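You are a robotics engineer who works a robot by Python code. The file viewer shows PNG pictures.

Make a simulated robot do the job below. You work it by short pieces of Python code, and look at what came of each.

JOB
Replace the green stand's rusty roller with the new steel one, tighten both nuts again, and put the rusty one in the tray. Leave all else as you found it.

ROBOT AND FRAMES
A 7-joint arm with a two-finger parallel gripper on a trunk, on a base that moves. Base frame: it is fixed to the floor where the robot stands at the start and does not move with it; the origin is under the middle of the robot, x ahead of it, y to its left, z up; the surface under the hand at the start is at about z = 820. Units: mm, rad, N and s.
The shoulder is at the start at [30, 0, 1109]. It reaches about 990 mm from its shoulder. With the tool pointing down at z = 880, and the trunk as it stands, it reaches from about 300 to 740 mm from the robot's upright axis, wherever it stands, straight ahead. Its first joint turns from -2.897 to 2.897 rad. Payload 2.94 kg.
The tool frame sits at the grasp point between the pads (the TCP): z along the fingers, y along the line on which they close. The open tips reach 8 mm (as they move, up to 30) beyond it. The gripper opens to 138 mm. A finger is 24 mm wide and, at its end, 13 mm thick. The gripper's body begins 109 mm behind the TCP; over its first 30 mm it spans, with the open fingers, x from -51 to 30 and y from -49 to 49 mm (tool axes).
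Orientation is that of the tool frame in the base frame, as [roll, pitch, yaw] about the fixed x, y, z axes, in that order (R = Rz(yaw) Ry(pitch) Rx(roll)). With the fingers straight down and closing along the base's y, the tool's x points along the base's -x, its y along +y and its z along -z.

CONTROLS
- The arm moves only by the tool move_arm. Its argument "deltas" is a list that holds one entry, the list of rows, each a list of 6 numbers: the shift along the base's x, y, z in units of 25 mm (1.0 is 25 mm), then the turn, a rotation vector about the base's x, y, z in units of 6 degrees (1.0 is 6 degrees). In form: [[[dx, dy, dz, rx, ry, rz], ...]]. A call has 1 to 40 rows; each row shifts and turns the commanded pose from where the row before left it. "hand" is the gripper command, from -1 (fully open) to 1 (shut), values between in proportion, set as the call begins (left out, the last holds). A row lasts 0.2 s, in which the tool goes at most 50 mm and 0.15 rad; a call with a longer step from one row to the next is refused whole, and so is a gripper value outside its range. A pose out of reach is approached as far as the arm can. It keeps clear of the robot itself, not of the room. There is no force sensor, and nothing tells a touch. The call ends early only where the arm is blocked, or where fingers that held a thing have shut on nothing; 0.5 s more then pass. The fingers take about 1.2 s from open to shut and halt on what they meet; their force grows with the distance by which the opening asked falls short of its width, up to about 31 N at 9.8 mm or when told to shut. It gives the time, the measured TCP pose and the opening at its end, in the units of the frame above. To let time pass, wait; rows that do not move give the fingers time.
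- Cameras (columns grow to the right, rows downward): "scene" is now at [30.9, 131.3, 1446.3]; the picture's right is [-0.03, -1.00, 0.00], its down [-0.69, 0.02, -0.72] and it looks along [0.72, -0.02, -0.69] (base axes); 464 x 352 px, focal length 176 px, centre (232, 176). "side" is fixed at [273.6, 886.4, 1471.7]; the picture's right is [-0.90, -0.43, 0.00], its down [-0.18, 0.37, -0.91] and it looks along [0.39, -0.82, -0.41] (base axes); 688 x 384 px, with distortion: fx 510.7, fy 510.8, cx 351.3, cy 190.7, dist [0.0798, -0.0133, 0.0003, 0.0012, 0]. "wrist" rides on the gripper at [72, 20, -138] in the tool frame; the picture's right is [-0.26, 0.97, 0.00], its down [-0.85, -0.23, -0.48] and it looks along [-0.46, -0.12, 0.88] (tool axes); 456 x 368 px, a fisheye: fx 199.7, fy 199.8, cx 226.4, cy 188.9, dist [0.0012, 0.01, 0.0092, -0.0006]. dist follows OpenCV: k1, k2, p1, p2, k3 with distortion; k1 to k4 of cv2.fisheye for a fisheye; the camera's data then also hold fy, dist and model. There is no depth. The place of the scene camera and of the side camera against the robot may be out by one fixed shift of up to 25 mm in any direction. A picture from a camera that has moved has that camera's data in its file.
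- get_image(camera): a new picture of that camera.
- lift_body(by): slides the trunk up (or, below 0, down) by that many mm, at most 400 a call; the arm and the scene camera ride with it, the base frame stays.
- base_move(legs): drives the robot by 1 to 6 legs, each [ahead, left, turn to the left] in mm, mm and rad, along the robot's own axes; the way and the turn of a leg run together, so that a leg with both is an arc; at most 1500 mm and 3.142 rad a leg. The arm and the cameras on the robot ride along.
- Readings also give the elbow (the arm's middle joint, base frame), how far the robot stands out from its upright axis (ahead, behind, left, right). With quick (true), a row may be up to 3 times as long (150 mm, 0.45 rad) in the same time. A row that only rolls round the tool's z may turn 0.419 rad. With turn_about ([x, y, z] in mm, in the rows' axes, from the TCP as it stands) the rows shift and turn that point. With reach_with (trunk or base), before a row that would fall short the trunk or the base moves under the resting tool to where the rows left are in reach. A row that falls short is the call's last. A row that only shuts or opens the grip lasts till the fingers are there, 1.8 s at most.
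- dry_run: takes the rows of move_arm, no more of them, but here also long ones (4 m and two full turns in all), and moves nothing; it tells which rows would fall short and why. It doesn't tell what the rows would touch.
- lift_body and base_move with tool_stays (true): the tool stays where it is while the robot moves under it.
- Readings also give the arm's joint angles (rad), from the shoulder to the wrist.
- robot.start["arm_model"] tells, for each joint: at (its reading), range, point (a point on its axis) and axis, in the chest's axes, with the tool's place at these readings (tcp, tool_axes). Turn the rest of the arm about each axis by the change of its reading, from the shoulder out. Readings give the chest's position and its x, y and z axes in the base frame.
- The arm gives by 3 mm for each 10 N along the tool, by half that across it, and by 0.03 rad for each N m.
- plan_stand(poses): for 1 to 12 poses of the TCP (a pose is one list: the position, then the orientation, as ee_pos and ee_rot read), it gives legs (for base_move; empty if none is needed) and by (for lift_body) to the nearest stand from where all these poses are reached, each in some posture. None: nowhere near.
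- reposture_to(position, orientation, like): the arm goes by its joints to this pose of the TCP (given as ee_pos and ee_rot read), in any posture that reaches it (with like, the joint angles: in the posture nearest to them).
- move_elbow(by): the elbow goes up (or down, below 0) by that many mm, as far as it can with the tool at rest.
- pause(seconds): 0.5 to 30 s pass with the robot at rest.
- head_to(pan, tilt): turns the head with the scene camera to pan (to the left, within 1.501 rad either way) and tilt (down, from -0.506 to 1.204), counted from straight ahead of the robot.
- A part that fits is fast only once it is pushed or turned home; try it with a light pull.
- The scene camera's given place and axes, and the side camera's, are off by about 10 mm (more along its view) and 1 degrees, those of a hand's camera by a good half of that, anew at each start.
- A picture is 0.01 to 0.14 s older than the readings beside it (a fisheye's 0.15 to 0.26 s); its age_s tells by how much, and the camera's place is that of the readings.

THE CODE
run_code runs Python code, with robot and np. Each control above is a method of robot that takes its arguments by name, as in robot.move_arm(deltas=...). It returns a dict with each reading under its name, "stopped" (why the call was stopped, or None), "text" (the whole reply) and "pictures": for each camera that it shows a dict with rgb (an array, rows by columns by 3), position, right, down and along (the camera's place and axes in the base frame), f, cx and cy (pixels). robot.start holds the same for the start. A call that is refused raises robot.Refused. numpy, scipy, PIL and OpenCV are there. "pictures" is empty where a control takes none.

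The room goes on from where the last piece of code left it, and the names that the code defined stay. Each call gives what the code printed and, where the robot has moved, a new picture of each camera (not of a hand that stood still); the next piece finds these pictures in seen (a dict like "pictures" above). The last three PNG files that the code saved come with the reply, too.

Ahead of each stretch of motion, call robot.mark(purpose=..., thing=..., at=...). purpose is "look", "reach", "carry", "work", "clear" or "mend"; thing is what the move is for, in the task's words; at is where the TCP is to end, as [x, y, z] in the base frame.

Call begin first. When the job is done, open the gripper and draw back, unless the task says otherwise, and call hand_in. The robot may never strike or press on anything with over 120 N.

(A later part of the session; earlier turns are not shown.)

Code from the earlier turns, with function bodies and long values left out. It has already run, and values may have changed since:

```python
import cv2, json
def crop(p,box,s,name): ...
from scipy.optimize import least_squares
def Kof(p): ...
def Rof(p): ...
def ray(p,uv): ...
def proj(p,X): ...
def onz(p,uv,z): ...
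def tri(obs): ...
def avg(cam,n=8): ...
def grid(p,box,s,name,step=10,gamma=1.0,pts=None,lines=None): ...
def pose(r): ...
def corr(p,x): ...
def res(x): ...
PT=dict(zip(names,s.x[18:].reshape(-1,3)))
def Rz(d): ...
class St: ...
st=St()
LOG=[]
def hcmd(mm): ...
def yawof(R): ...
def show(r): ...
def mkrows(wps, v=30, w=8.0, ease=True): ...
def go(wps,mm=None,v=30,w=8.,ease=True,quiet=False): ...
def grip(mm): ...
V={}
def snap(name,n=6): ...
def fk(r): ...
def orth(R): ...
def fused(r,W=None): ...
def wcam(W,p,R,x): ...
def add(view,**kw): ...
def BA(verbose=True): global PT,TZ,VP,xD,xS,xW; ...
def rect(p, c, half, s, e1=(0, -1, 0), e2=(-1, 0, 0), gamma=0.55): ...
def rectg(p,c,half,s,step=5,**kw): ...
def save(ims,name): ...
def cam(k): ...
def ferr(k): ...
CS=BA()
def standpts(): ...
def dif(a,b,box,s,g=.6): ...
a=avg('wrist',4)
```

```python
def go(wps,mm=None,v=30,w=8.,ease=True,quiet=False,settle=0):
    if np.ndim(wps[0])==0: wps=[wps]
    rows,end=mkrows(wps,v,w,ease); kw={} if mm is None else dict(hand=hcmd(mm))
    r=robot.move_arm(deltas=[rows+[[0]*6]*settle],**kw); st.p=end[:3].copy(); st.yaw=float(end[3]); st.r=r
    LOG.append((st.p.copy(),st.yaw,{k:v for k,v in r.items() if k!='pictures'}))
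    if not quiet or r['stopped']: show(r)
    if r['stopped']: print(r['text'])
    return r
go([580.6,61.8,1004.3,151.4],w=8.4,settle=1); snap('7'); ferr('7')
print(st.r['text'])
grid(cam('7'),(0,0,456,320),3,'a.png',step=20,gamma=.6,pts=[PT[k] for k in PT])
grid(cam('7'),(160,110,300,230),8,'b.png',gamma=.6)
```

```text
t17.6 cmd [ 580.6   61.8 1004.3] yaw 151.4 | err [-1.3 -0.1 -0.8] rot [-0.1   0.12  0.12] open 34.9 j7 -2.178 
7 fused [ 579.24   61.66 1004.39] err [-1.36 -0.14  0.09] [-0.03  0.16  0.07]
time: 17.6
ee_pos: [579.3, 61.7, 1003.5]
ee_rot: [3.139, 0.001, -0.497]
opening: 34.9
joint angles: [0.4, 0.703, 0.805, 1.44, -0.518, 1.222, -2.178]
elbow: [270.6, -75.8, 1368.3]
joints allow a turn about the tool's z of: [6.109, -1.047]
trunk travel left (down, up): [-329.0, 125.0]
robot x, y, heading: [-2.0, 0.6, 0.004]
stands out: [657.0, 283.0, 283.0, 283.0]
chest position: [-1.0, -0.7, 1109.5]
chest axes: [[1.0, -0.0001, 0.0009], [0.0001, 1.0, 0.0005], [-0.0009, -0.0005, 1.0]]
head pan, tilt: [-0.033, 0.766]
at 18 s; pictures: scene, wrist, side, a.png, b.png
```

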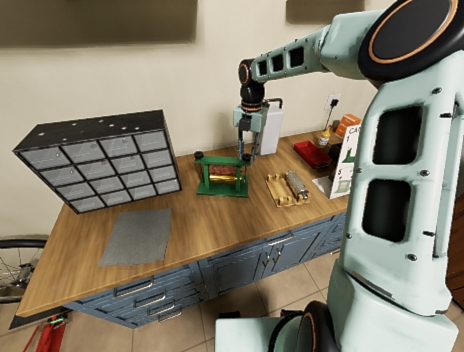

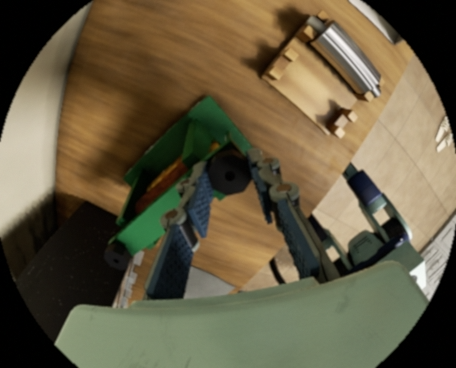

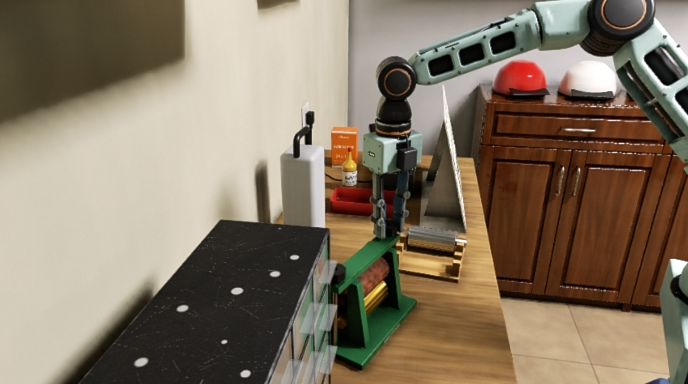

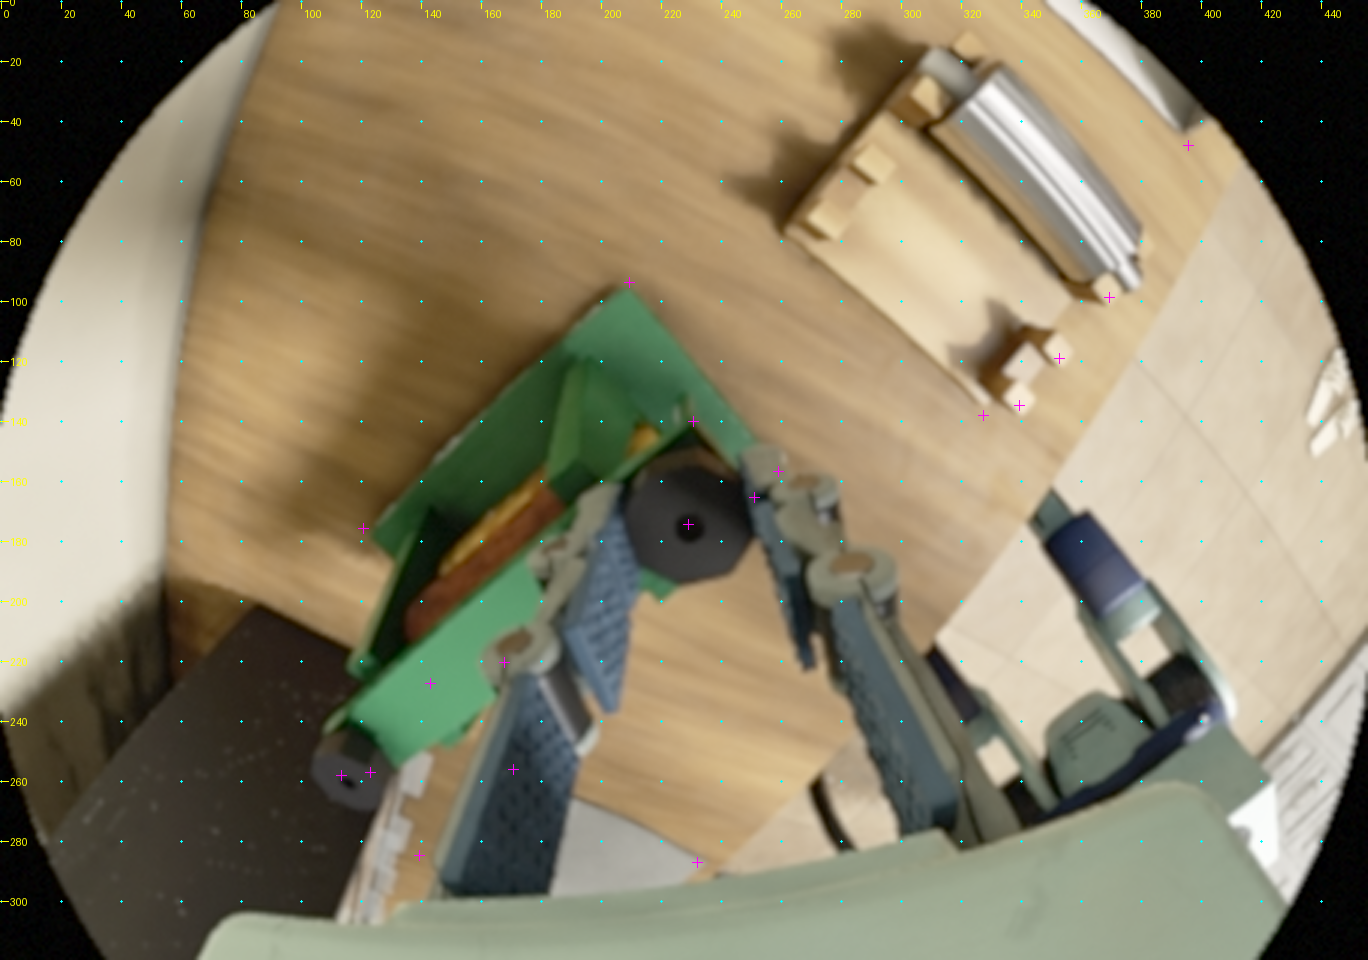

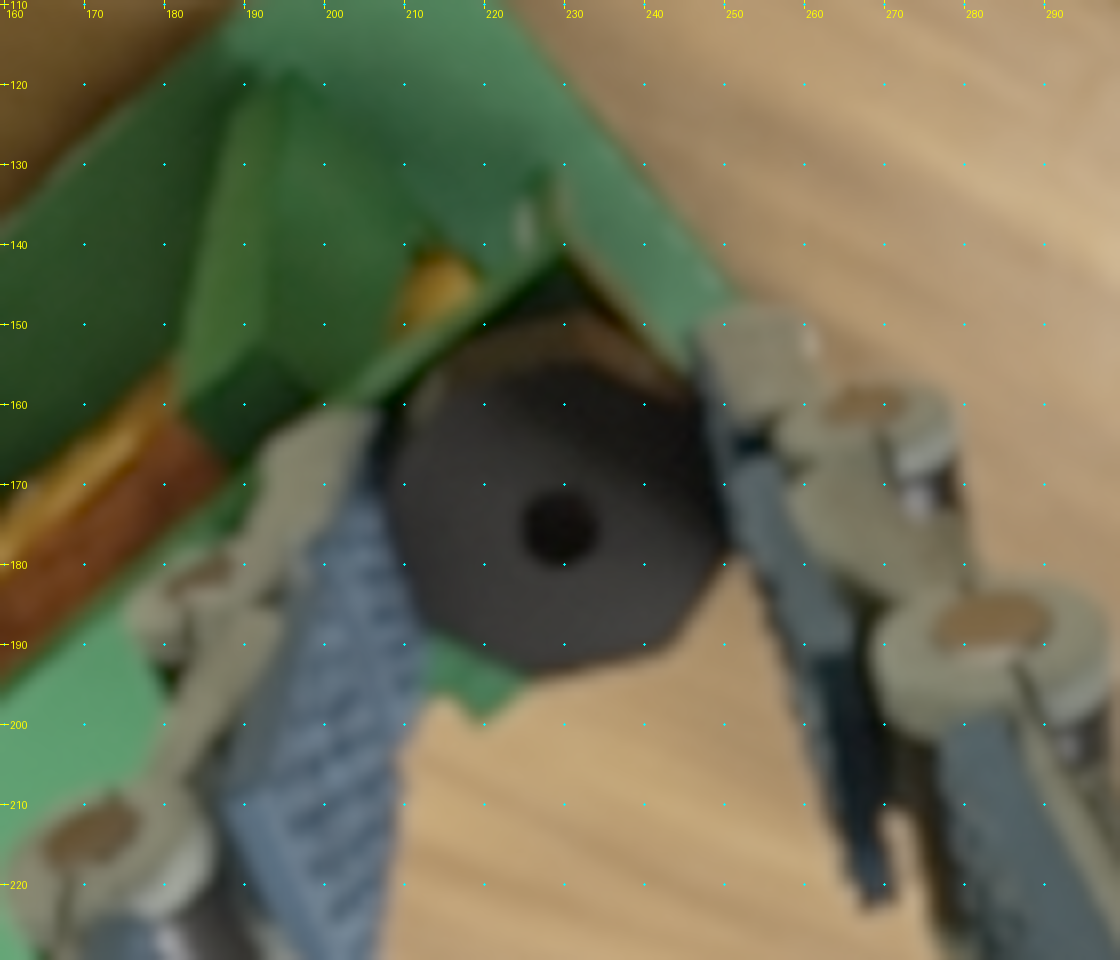

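```python
def track(a,b,box,init=(0,0),g=.7):
    # shift (du,dv) of patch box from picture a to picture b
    x0,y0,x1,y1=box; f=lambda p:cv2.GaussianBlur(((p['fl']/255)**g).astype(np.float32),(0,0),.7)
    from scipy.ndimage import map_coordinates
    A=f(a)[y0:y1,x0:x1]; B=f(b); yy,xx=np.mgrid[y0:y1,x0:x1]
    m=40; oy,ox=max(0,y0-m+int(init[1])),max(0,x0-m+int(init[0])); Bc=B[oy:y1+m+int(init[1]),ox:x1+m+int(init[0])]
    def res(x): return (np.stack([map_coordinates(Bc[...,c],[yy+x[1]-oy,xx+x[0]-ox],order=3,mode='nearest') for c in range(3)],-1)*x[2]+x[3]-A).ravel()
    s=least_squares(res,[init[0]+.01,init[1]+.01,1,0.001],loss='soft_l1',f_scale=.03,diff_step=None,jac=lambda x:np.array([(res(x+d)-res(x-d))/(2*d.sum()) for d in np.diag([.05,.05,.01,.01])]).T)
    return s.x[:2]
for k in '34567':
    print(k,V[k]['p'],fused(V[k]['r'],V[k]['W'])[0],track(V['5']['D'],V[k]['D'],(380,124,410,138),init=(0,-15 if k=='3' else 0)))
print(proj(CS['D'],[580,61,1190]),proj(CS['D'],[[581,61,1190],[580,62,1190],[580,61,1191]])-proj(CS['D'],[580,61,1190]))
def strip(keys,c,box,s,name,g=.6):
    x0,y0,x1,y1=box
    save([np.clip(cv2.resize((255*(V[k][c]['fl'][y0:y1,x0:x1]/255)**g).astype(np.float32),None,fx=s,fy=s,interpolation=cv2.INTER_CUBIC),0,255).astype(np.uint8) for k in keys],name)
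strip('567','D',(365,105,425,250),7,'a.png')
```

```text
3 [ 580.8   62.2 1033. ] [ 579.9    62.03 1032.35] [  0.6  -16.14]
4 [ 580.6   61.8 1002.5] [ 578.94   61.42 1003.04] [ 0. -0.]
5 [ 580.6   61.8 1002.5] [ 579.24   60.84 1003.04] [0. 0.]
6 [ 580.6   61.8 1003. ] [ 579.52   61.09 1003.48] [ 0.29 -0.08]
7 [ 580.6   61.8 1004.3] [ 579.24   61.66 1004.39] [-0.38 -0.59]
[393.39 124.78] [[-0.52 -0.08]
 [-0.21  0.14]
 [ 0.03 -0.54]]
at 18 s; pictures: a.png
```

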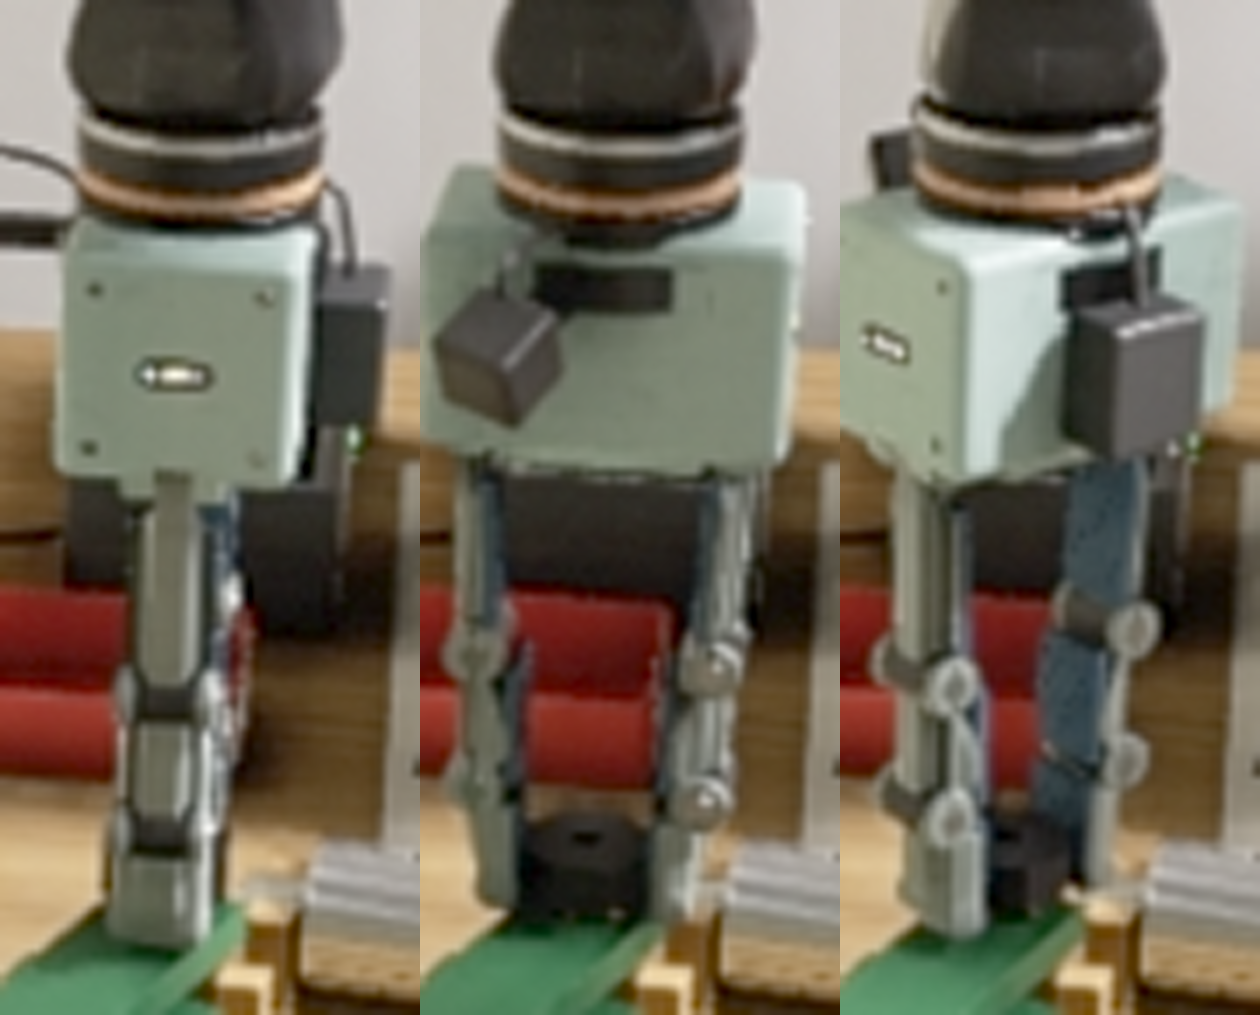

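```python
go([580.6,61.8,1006,196.4],w=8.4); snap('8'); ferr('8')
print(st.r['text'])
def ring(k,ref='5',box=(380,124,410,138),init=(0,0)):
    d=track(V[ref]['D'],V[k]['D'],box,init=init); print(k,'ring px',d,'rise mm',round(-d[1]/.54,2),'cmd rise',V[k]['p'][2]-V[ref]['p'][2],'stand',track(V['4']['D'],V[k]['D'],(340,290,420,372)),'bar',track(V['4']['D'],V[k]['D'],(338,255,375,295)))
ring('8')
strip('58','W',(185,115,275,215),8,'a.png')
strip('58','D',(365,190,425,260),11,'b.png')
```

```text
t19.2 cmd [ 580.6   61.8 1006. ] yaw 196.4 | err [-1.3 -0.4 -2.3] rot [-0.08  0.16 -0.24] open 34.9 j7 -2.883 
8 fused [ 579.     61.09 1004.24] err [-1.6  -0.71 -1.76] [-0.07  0.23 -0.32]
time: 19.2
ee_pos: [579.3, 61.4, 1003.7]
ee_rot: [3.141, 0.003, 0.282]
opening: 34.9
joint angles: [0.478, 0.766, 0.956, 1.44, -0.635, 1.269, -2.883]
elbow: [278.4, -97.0, 1356.8]
joints allow a turn about the tool's z of: [6.283, -0.349]
trunk travel left (down, up): [-329.0, 125.0]
robot x, y, heading: [-2.0, 0.6, 0.004]
stands out: [678.0, 283.0, 283.0, 283.0]
chest position: [-0.9, -0.4, 1109.4]
chest axes: [[1.0, 0.0001, 0.0007], [-0.0001, 1.0, 0.0002], [-0.0007, -0.0002, 1.0]]
head pan, tilt: [-0.033, 0.766]
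8 ring px [-0.52 -0.72] rise mm 1.34 cmd rise 3.5 stand [-0.03  0.26] bar [-0.09  0.22]
at 19 s; pictures: scene, wrist, side, a.png, b.png
```

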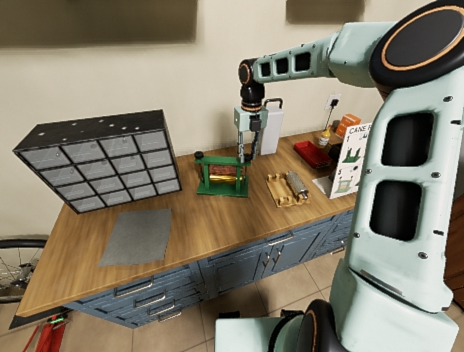

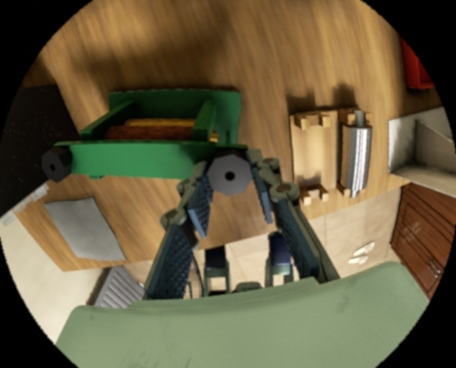

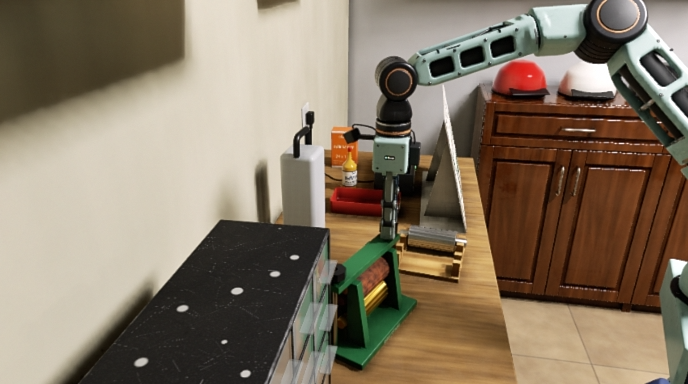

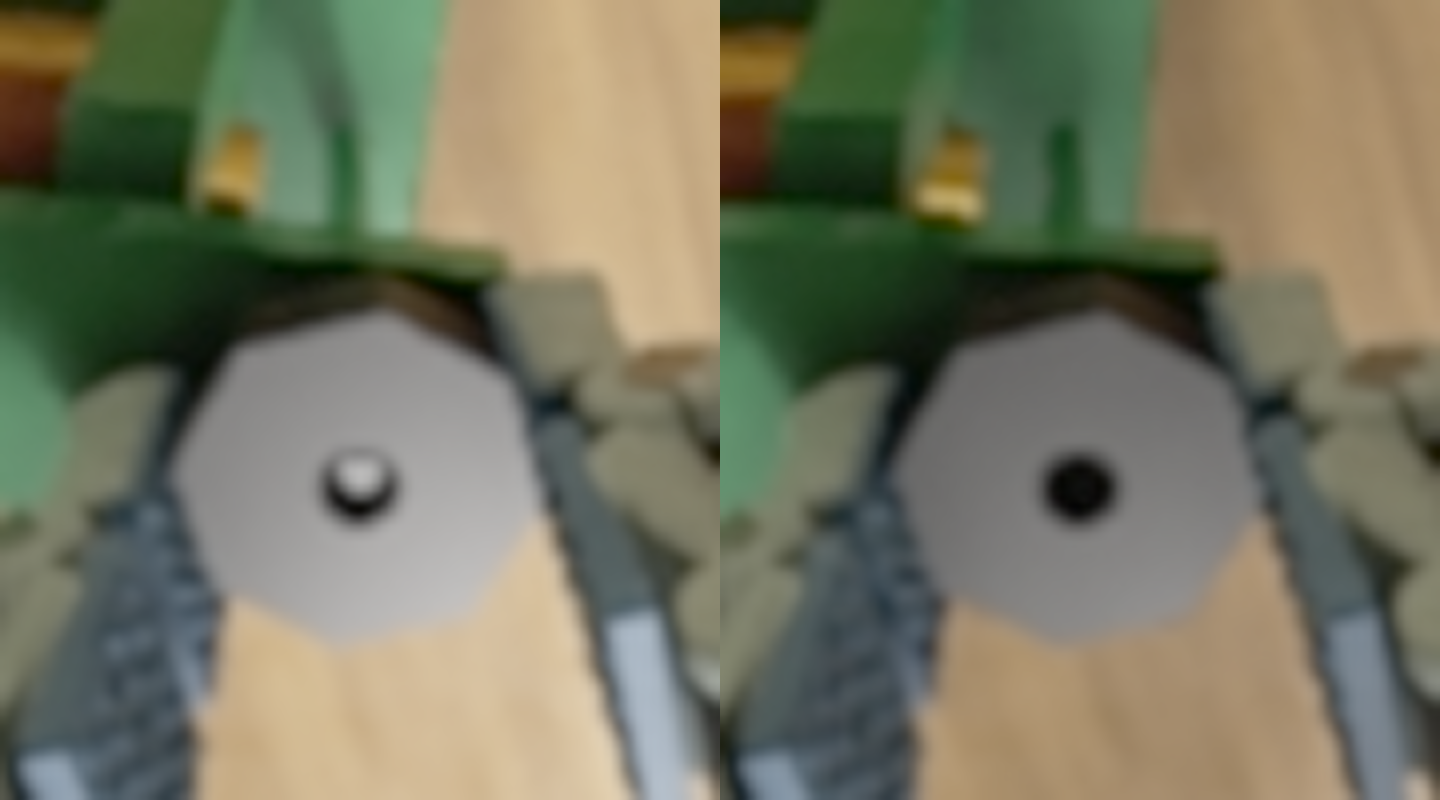

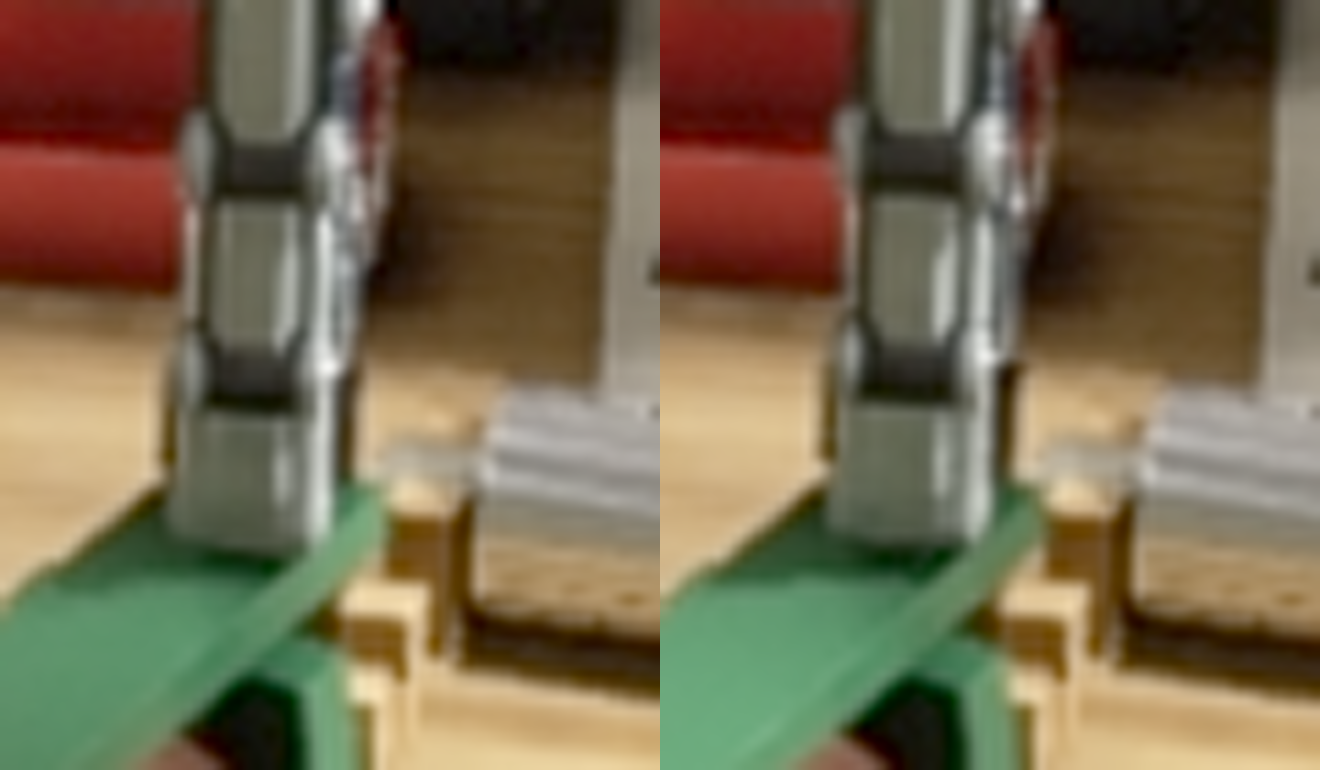

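```python
def roll(deg,dz0=0.,dz1=0.,w=20.,quiet=False):
    s=np.sign(deg); a=abs(deg)-16; n=int(np.ceil(a/w))
    rows=[[0,0,dz0/25,0,0,s*8/6]]+[[0,0,0,0,0,s*a/n/6]]*n+[[0,0,dz1/25,0,0,s*8/6]]
    r=robot.move_arm(deltas=[[[float(x) for x in q] for q in rows]]); st.p=st.p+[0,0,dz0+dz1]; st.yaw+=deg; st.r=r
    LOG.append((st.p.copy(),st.yaw,{k:v for k,v in r.items() if k!='pictures'}))
    if not quiet or r['stopped']: show(r)
    if r['stopped'] or 'short' in r['text']: print(r['text']); raise RuntimeError('stopped')
    return r
grip(50); snap('9'); ring('9')
roll(-360,dz0=-2.2,w=22); snap('10'); ferr('10'); ring('10')
print('nut',track(V['0']['D'],V['10']['D'],(377,218,399,232)))
strip(['4','9','10'],'W',(185,125,275,205),5,'a.png')
```

```text
t19.8 cmd [ 580.6   61.8 1006. ] yaw 196.4 | err [ 0.7 -0.7 -2.5] rot [ 0.02  0.06 -0.01] open 50.1 j7 -2.887 
9 ring px [-1.36 -0.53] rise mm 0.98 cmd rise 3.5 stand [-0.03  0.26] bar [-0.08  0.22]
t23.8 cmd [ 580.6   61.8 1003.8] yaw -163.6 | err [ 0.2  2.  -3.4] rot [ 0.34 -0.02 -0.3 ] open 50.1 j7 2.806 
10 fused [ 580.13   63.15 1000.95] err [-0.47  1.35 -2.85] [ 0.33 -0.03 -0.19]
10 ring px [-0.3   1.23] rise mm -2.27 cmd rise 1.2999999999999545 stand [0.12 0.14] bar [0.1  0.06]
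nut [-0.04  2.33]
at 24 s; pictures: scene, wrist, side, a.png
```

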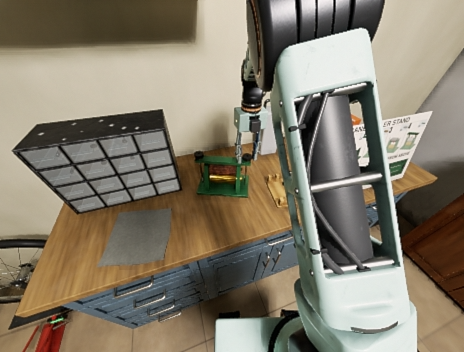

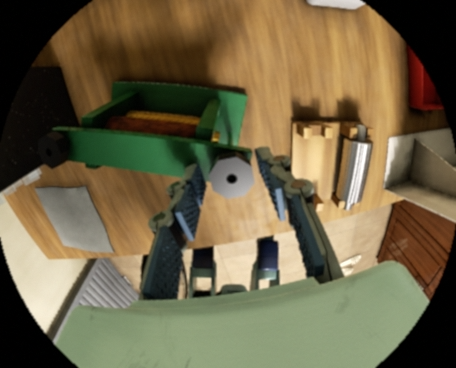

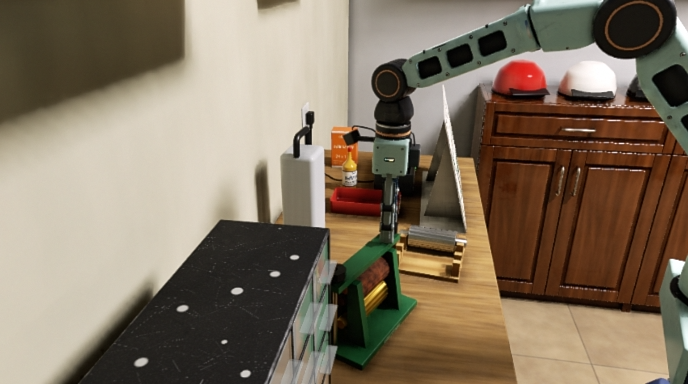

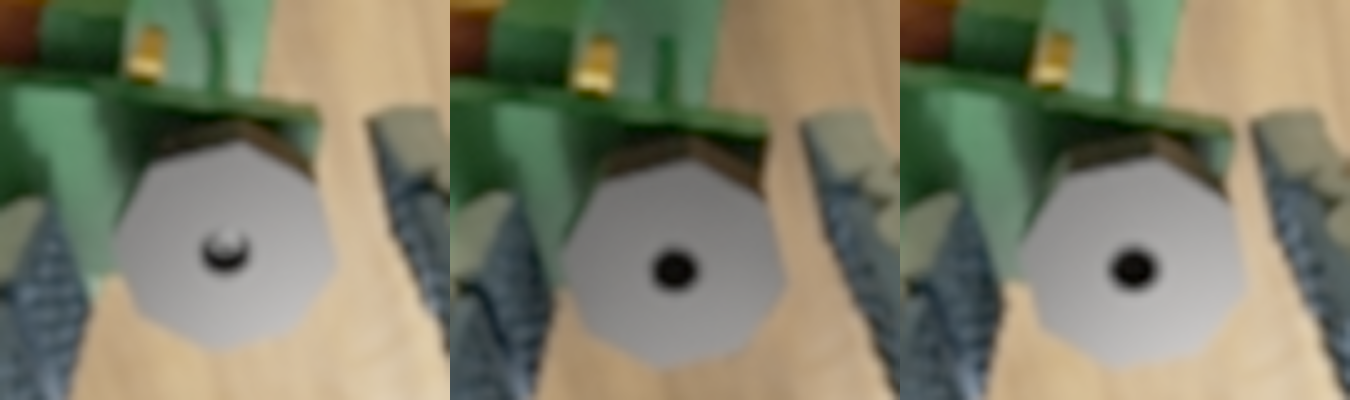

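```python
d=robot.dry_run(deltas=[[[0,0,0,0,0,0]]]); print(d)
d=robot.dry_run(deltas=[[[40,0,0,0,0,0]]]); print(d)
for p,y,r in LOG:
    pf,Rf=fk(r); print(p,y,'fk',pf-p,'ee',np.array(r['ee_pos'])-p,r['joint angles'])
grid(cam('10'),(0,0,456,320),3,'a.png',step=20,gamma=.6,pts=[PT[k] for k in PT])
```

```text
{'stopped': None, 'text': 'every row is in reach', 'every row is in reach': '', 'pictures': {}}
{'stopped': None, 'text': 'would fall short: row 1 (row 1: the arm is stretched; short by 857.0 mm and 0.0 rad; no clear posture reaches the last pose from here; with reach_with the robot looks for a place from which the rows are in reach)', 'would fall short': 'row 1 (row 1: the arm is stretched; short by 857.0 mm and 0.0 rad; no clear posture reaches the last pose from here; with reach_with the robot looks for a place from which the rows are in reach)', 'pictures': {}}
[ 520.   55. 1075.] -60.0 fk [-1.14 -0.76 -1.65] ee [-0.6 -0.2 -3.3] [-0.143, 0.346, -0.038, 1.585, 0.01, 1.215, 1.152]
[ 565.   61. 1070.] -115.0 fk [-1.68 -1.43  0.25] ee [-1.8 -1.4 -0.7] [-0.258, 0.476, -0.208, 1.408, 0.096, 1.267, 2.051]
[ 580.8   62.2 1033. ] -163.6 fk [-1.21  0.11 -0.23] ee [-0.6 -0.6 -1.7] [-0.36, 0.567, -0.37, 1.4, 0.209, 1.213, 2.82]
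[ 580.6   61.8 1002.5] -163.6 fk [-2.1  -0.69  1.01] ee [-0.7  0.1  0.5] [-0.358, 0.592, -0.365, 1.447, 0.22, 1.145, 2.812]
[ 580.6   61.8 1002.5] -163.6 fk [-1.41 -1.82  1.17] ee [-0.6 -0.2  0.5] [-0.358, 0.592, -0.367, 1.447, 0.22, 1.143, 2.812]
[ 580.6   61.8 1003. ] -73.6 fk [-0.89 -0.61  0.53] ee [-0.3 -0.5  0. ] [-0.147, 0.569, -0.051, 1.445, 0.028, 1.127, 1.379]
[ 580.6   61.8 1004.3] 151.4 fk [-1.43 -0.54  0.34] ee [-1.3 -0.1 -0.8] [0.4, 0.703, 0.805, 1.44, -0.518, 1.222, -2.178]
[ 580.6   61.8 1006. ] 196.4 fk [-1.64 -1.46 -1.98] ee [-1.3 -0.4 -2.3] [0.478, 0.766, 0.956, 1.44, -0.635, 1.269, -2.883]
[ 580.6   61.8 1006. ] 196.4 fk [ 0.47 -0.93 -2.21] ee [ 0.7 -0.7 -2.5] [0.476, 0.768, 0.956, 1.436, -0.637, 1.267, -2.887]
[ 580.6   61.8 1003.8] -163.6 fk [-1.38  0.75 -3.19] ee [ 0.2  2.  -3.4] [-0.365, 0.597, -0.377, 1.449, 0.236, 1.14, 2.806]
at 24 s; pictures: scene, wrist, side, a.png
```

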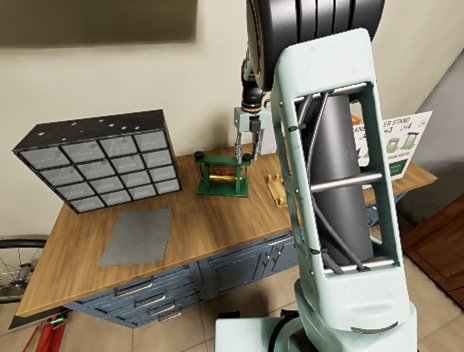

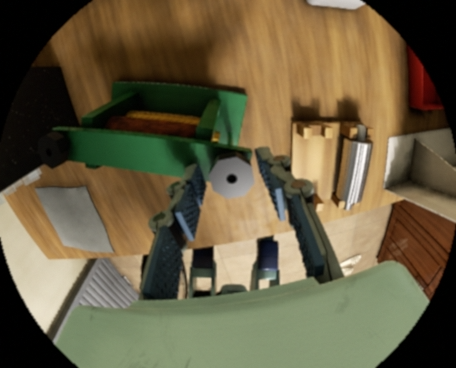

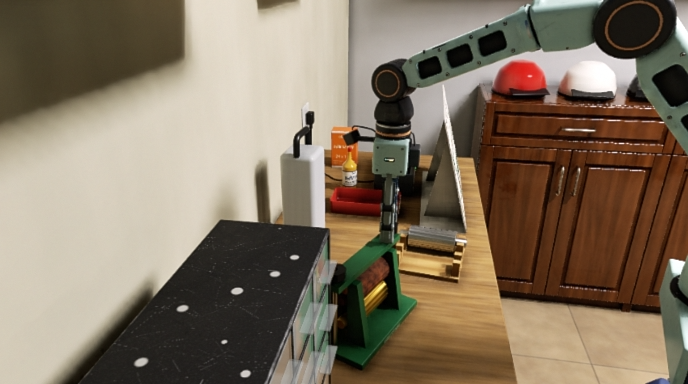

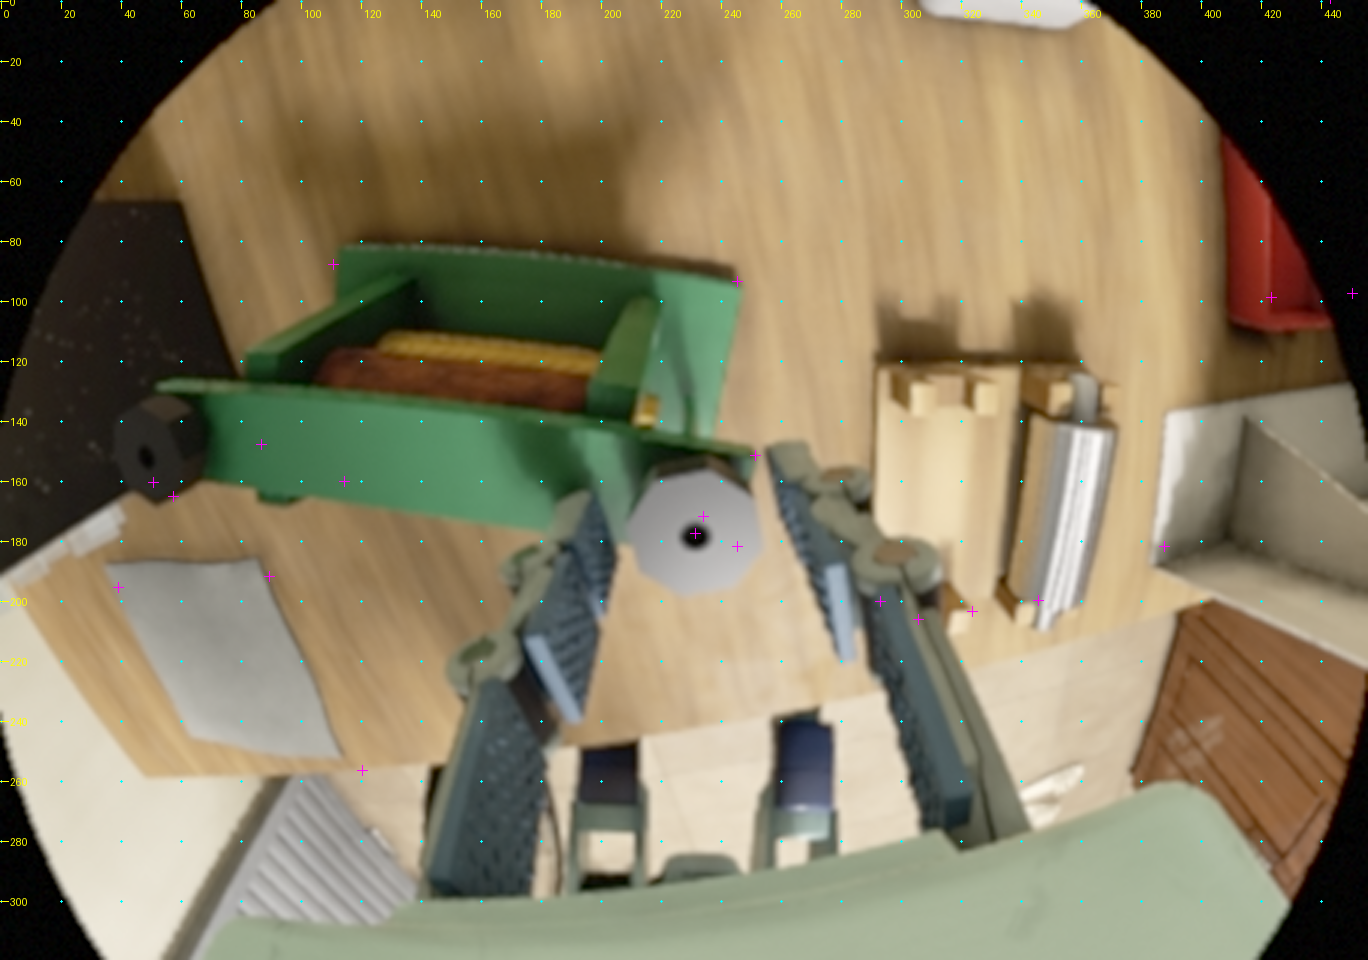

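```python
for k in ['4','5','8','9','10']:
    print(k,V[k]['W']['age_s'],V[k]['D']['age_s'],V[k]['r']['time'])
save([rectg(cam(k),[520,300,821],80,1.8,step=20) for k in ['4','5','8','9','10']],'a.png')
strip(['4','8','9','10'],'D',(335,105,425,250),4,'b.png')
```

```text
4 0.185 0.035 7.8
5 0.168 0.018 8.6
8 0.178 0.029 19.2
9 0.197 0.047 19.8
10 0.191 0.042 23.8
at 24 s; pictures: a.png, b.png
```

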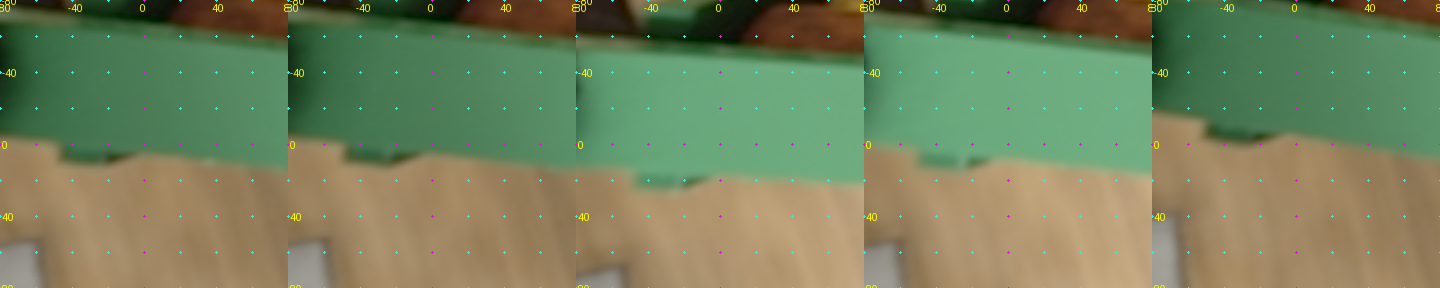

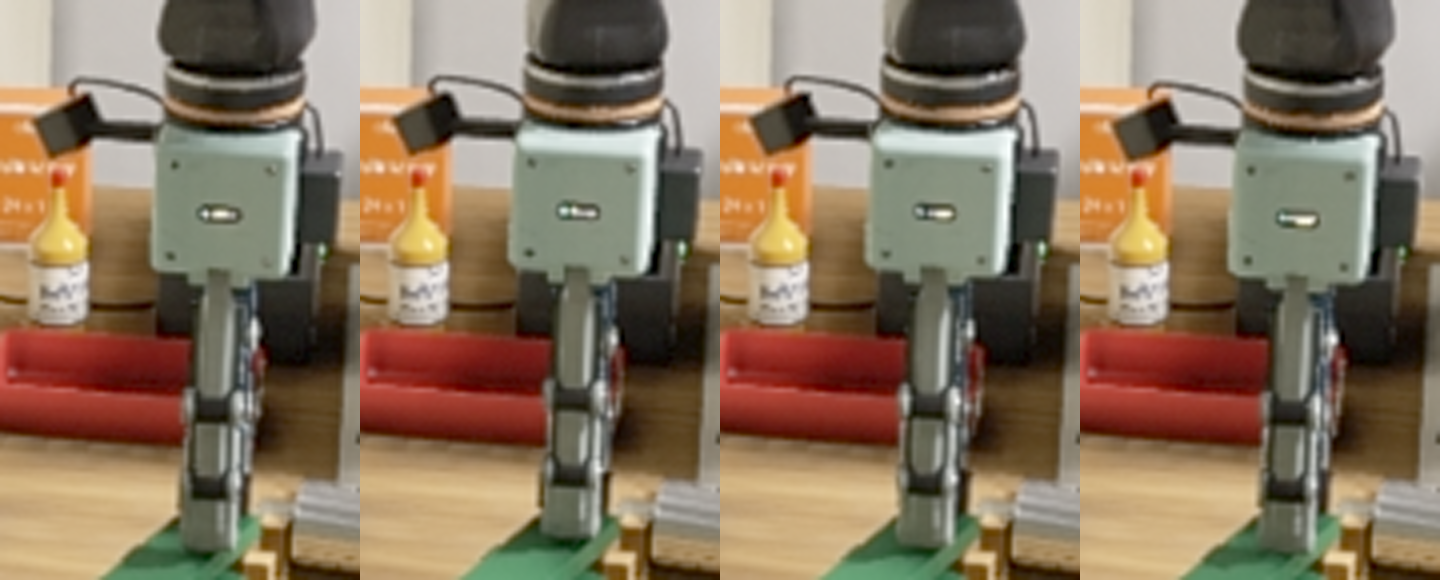

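```python
def wait(s=.5):
    r=robot.pause(seconds=s); st.r=r; show(r); return r
wait(); snap('11'); ferr('11'); ring('11')
save([rectg(cam(k),PT['nutR']+[0,0,dz],35,8) for k,dz in [('4',0),('11',1.3)]],'a.png')
strip(['4','11'],'W',(185,125,275,205),7,'b.png')
```

```text
t24.3 cmd [ 580.6   61.8 1003.8] yaw -163.6 | err [ 0.3  1.8 -3.3] rot [ 0.16 -0.01  0.04] open 50.1 j7 2.803 
11 fused [ 580.06   63.39 1000.71] err [-0.54  1.59 -3.09] [ 0.25 -0.02  0.13]
11 ring px [-0.38  1.23] rise mm -2.28 cmd rise 1.2999999999999545 stand [0.12 0.13] bar [0.1  0.06]
at 24 s; pictures: scene, wrist, side, a.png, b.png
```

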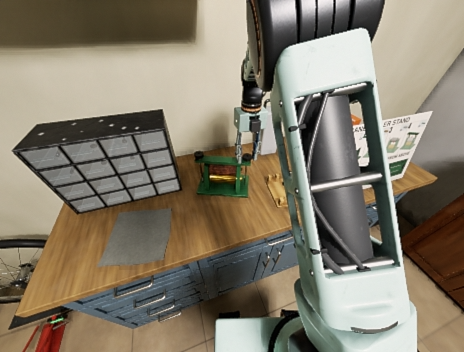

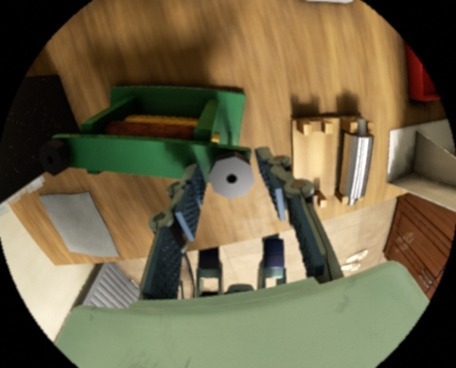

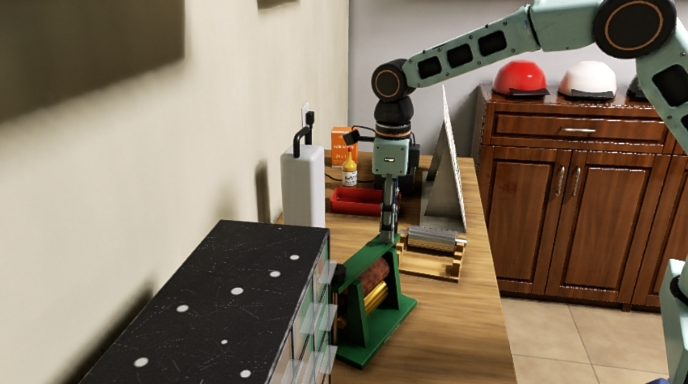

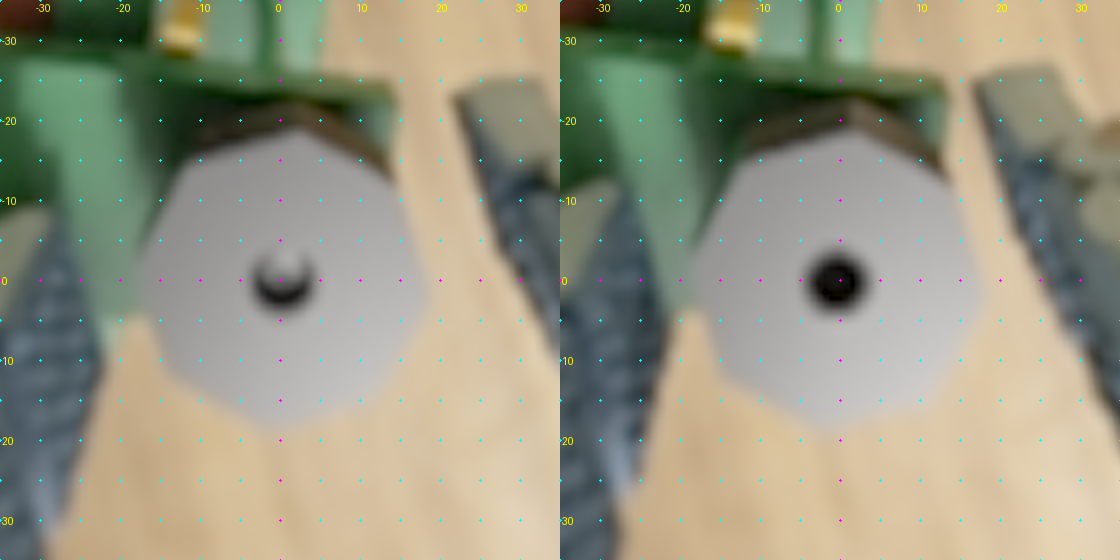

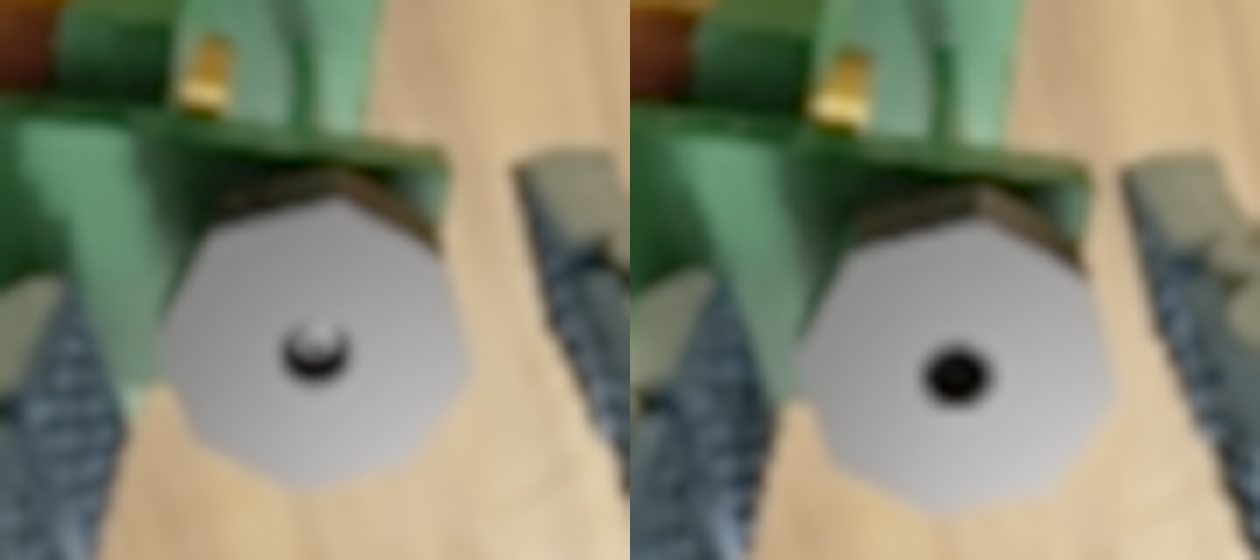

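```python
def shiftgrip(d,mm,n=2):
    d=np.array(d,float); r=robot.move_arm(deltas=[[list(d/25)+[0,0,0]]+[[0]*6]*n],hand=hcmd(mm)); st.p=st.p+d; st.r=r
    LOG.append((st.p.copy(),st.yaw,{k:v for k,v in r.items() if k!='pictures'})); show(r); return r
shiftgrip([-0.4,-1.6,2.5],0); snap('12'); ferr('12'); ring('12')
assert 33<st.r['opening']<36.5
roll(360,dz0=1.5,dz1=2.0,w=18); snap('13'); ferr('13'); ring('13')
strip(['5','12','13'],'W',(185,125,275,205),5,'a.png')
```

```text
t24.9 cmd [ 580.2   60.2 1006.3] yaw -163.6 | err [ 0.3  1.9 -5.1] rot [ 0.16 -0.01  0.16] open 34.8 j7 2.8 
12 fused [ 579.63   61.27 1002.37] err [-0.57  1.07 -3.93] [0.22 0.01 0.14]
12 ring px [ 0.06 -0.03] rise mm 0.06 cmd rise 3.7999999999999545 stand [0.11 0.14] bar [0.1  0.06]
t29.7 cmd [ 580.2   60.2 1009.8] yaw 196.4 | err [-0.9  0.1 -5.8] rot [ 0.18  0.11 -0.07] open 34.8 j7 -2.896 
13 fused [ 579.88   60.93 1004.19] err [-0.32  0.73 -5.61] [ 0.22  0.13 -0.02]
13 ring px [-0.4  -0.78] rise mm 1.45 cmd rise 7.2999999999999545 stand [-0.03  0.26] bar [-0.08  0.23]
at 30 s; pictures: scene, wrist, side, a.png
```

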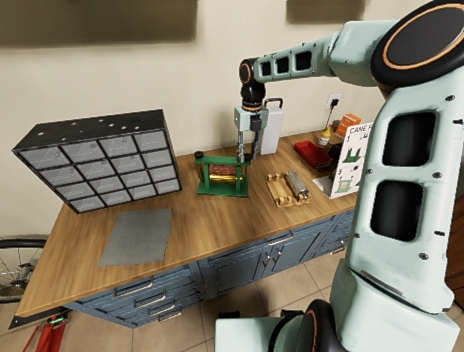

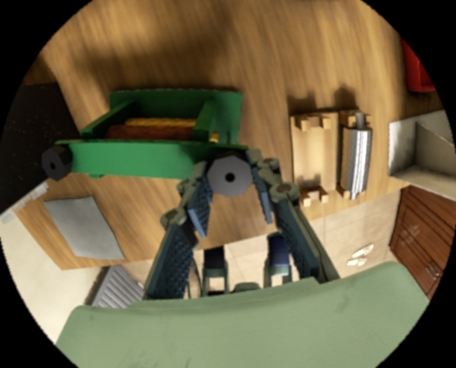

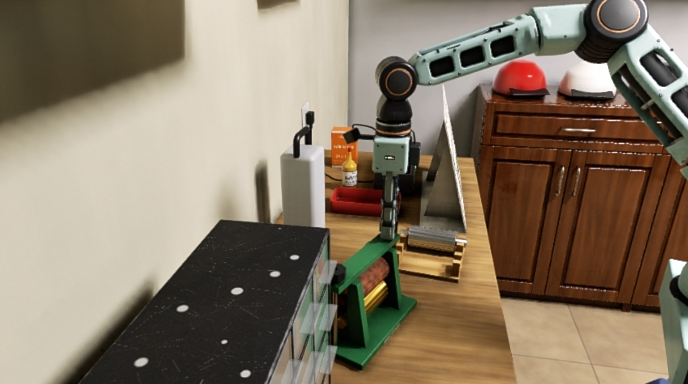

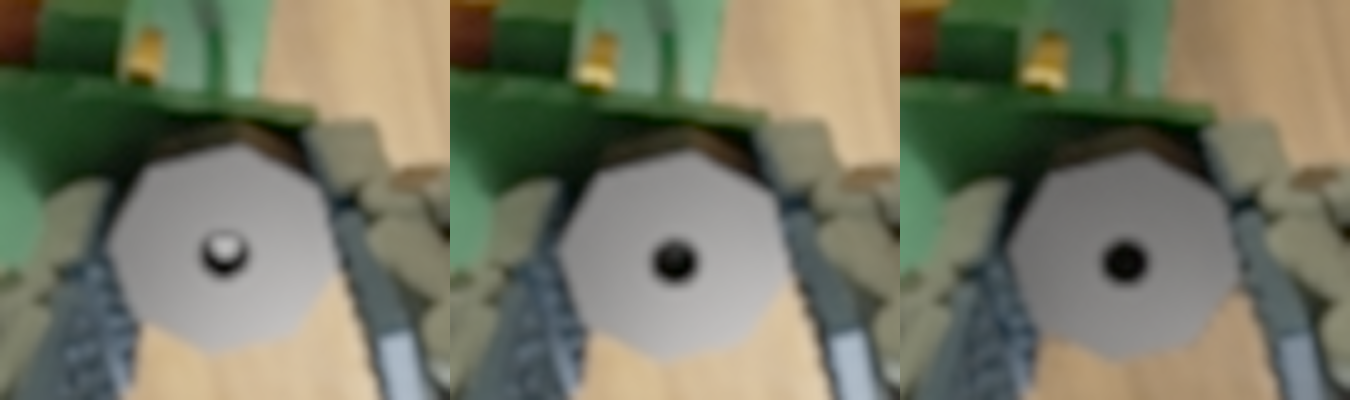

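```python
grip(50); snap('14'); ferr('14'); ring('14')
roll(-360,dz0=0,w=22); snap('15'); ferr('15'); ring('15')
strip(['4','14','15'],'W',(185,125,275,205),5,'a.png')
```

```text
t30.3 cmd [ 580.2   60.2 1009.8] yaw 196.4 | err [ 0.4  1.3 -2.7] rot [0.21 0.   0.04] open 49.7 j7 -2.897 
14 fused [ 580.34   61.37 1007.2 ] err [ 0.14  1.17 -2.6 ] [ 0.18  0.07 -0.01]
14 ring px [-0.36 -2.72] rise mm 5.04 cmd rise 7.2999999999999545 stand [-0.04  0.25] bar [-0.08  0.23]
t34.3 cmd [ 580.2   60.2 1009.8] yaw -163.6 | err [ 0.5  0.8 -2.9] rot [ 0.21  0.   -0.07] open 49.7 j7 2.805 
15 fused [ 581.     60.17 1007.16] err [ 0.8  -0.03 -2.64] [ 0.18  0.   -0.09]
15 ring px [ 0.02 -2.74] rise mm 5.07 cmd rise 7.2999999999999545 stand [0.11 0.14] bar [0.1  0.07]
at 34 s; pictures: scene, wrist, side, a.png
```

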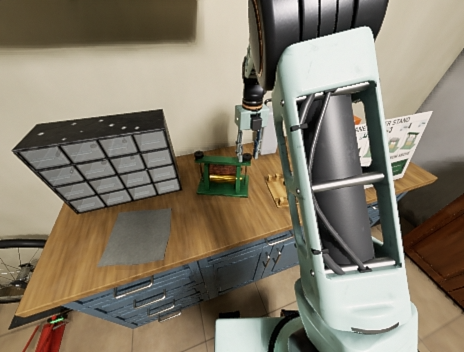

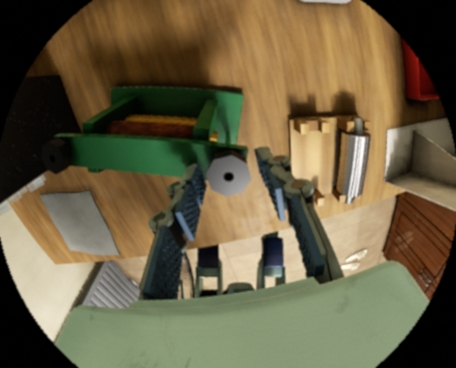

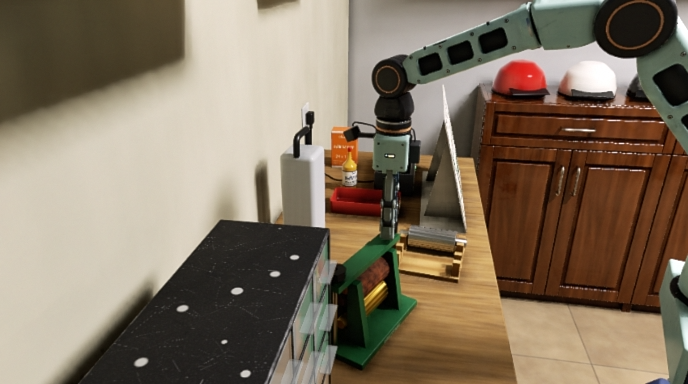

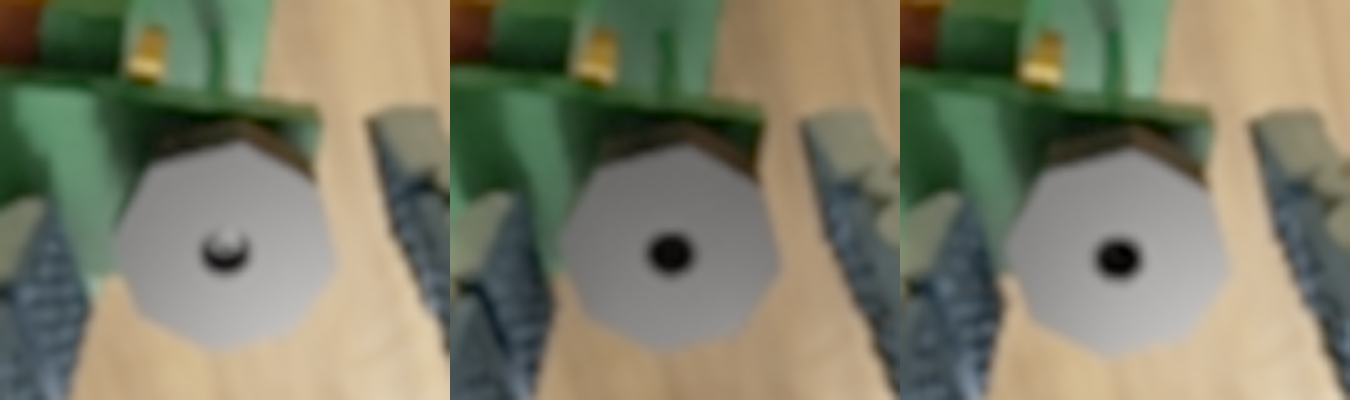

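```python
shiftgrip([-0.5,0.5,-1.0],0); snap('16',2); ferr('16'); ring('16')
assert 33<st.r['opening']<36.5
roll(360,dz0=1.5,dz1=1.7,w=18); snap('17',2); ferr('17'); ring('17')
strip(['5','16','17'],'W',(185,125,275,205),5,'a.png')
```

```text
t34.9 cmd [ 579.7   60.7 1008.8] yaw -163.6 | err [ 0.3 -0.3 -3.1] rot [ 0.21  0.   -0.07] open 34.7 j7 2.806 
16 fused [ 579.84   60.89 1005.71] err [ 0.14  0.19 -3.09] [ 0.22  0.09 -0.09]
16 ring px [ 0.08 -1.82] rise mm 3.37 cmd rise 6.2999999999999545 stand [0.14 0.18] bar [0.08 0.07]
t39.8 cmd [ 579.7   60.7 1012. ] yaw 196.4 | err [-0.9  0.  -1.2] rot [0.14 0.04 0.22] open 34.7 j7 -2.899 
17 fused [ 579.41   61.54 1009.35] err [-0.29  0.84 -2.65] [0.19 0.04 0.19]
17 ring px [ 2.26 -0.36] rise mm 0.66 cmd rise 9.5 stand [-0.04  0.26] bar [-0.08  0.24]
at 40 s; pictures: scene, wrist, side, a.png
```

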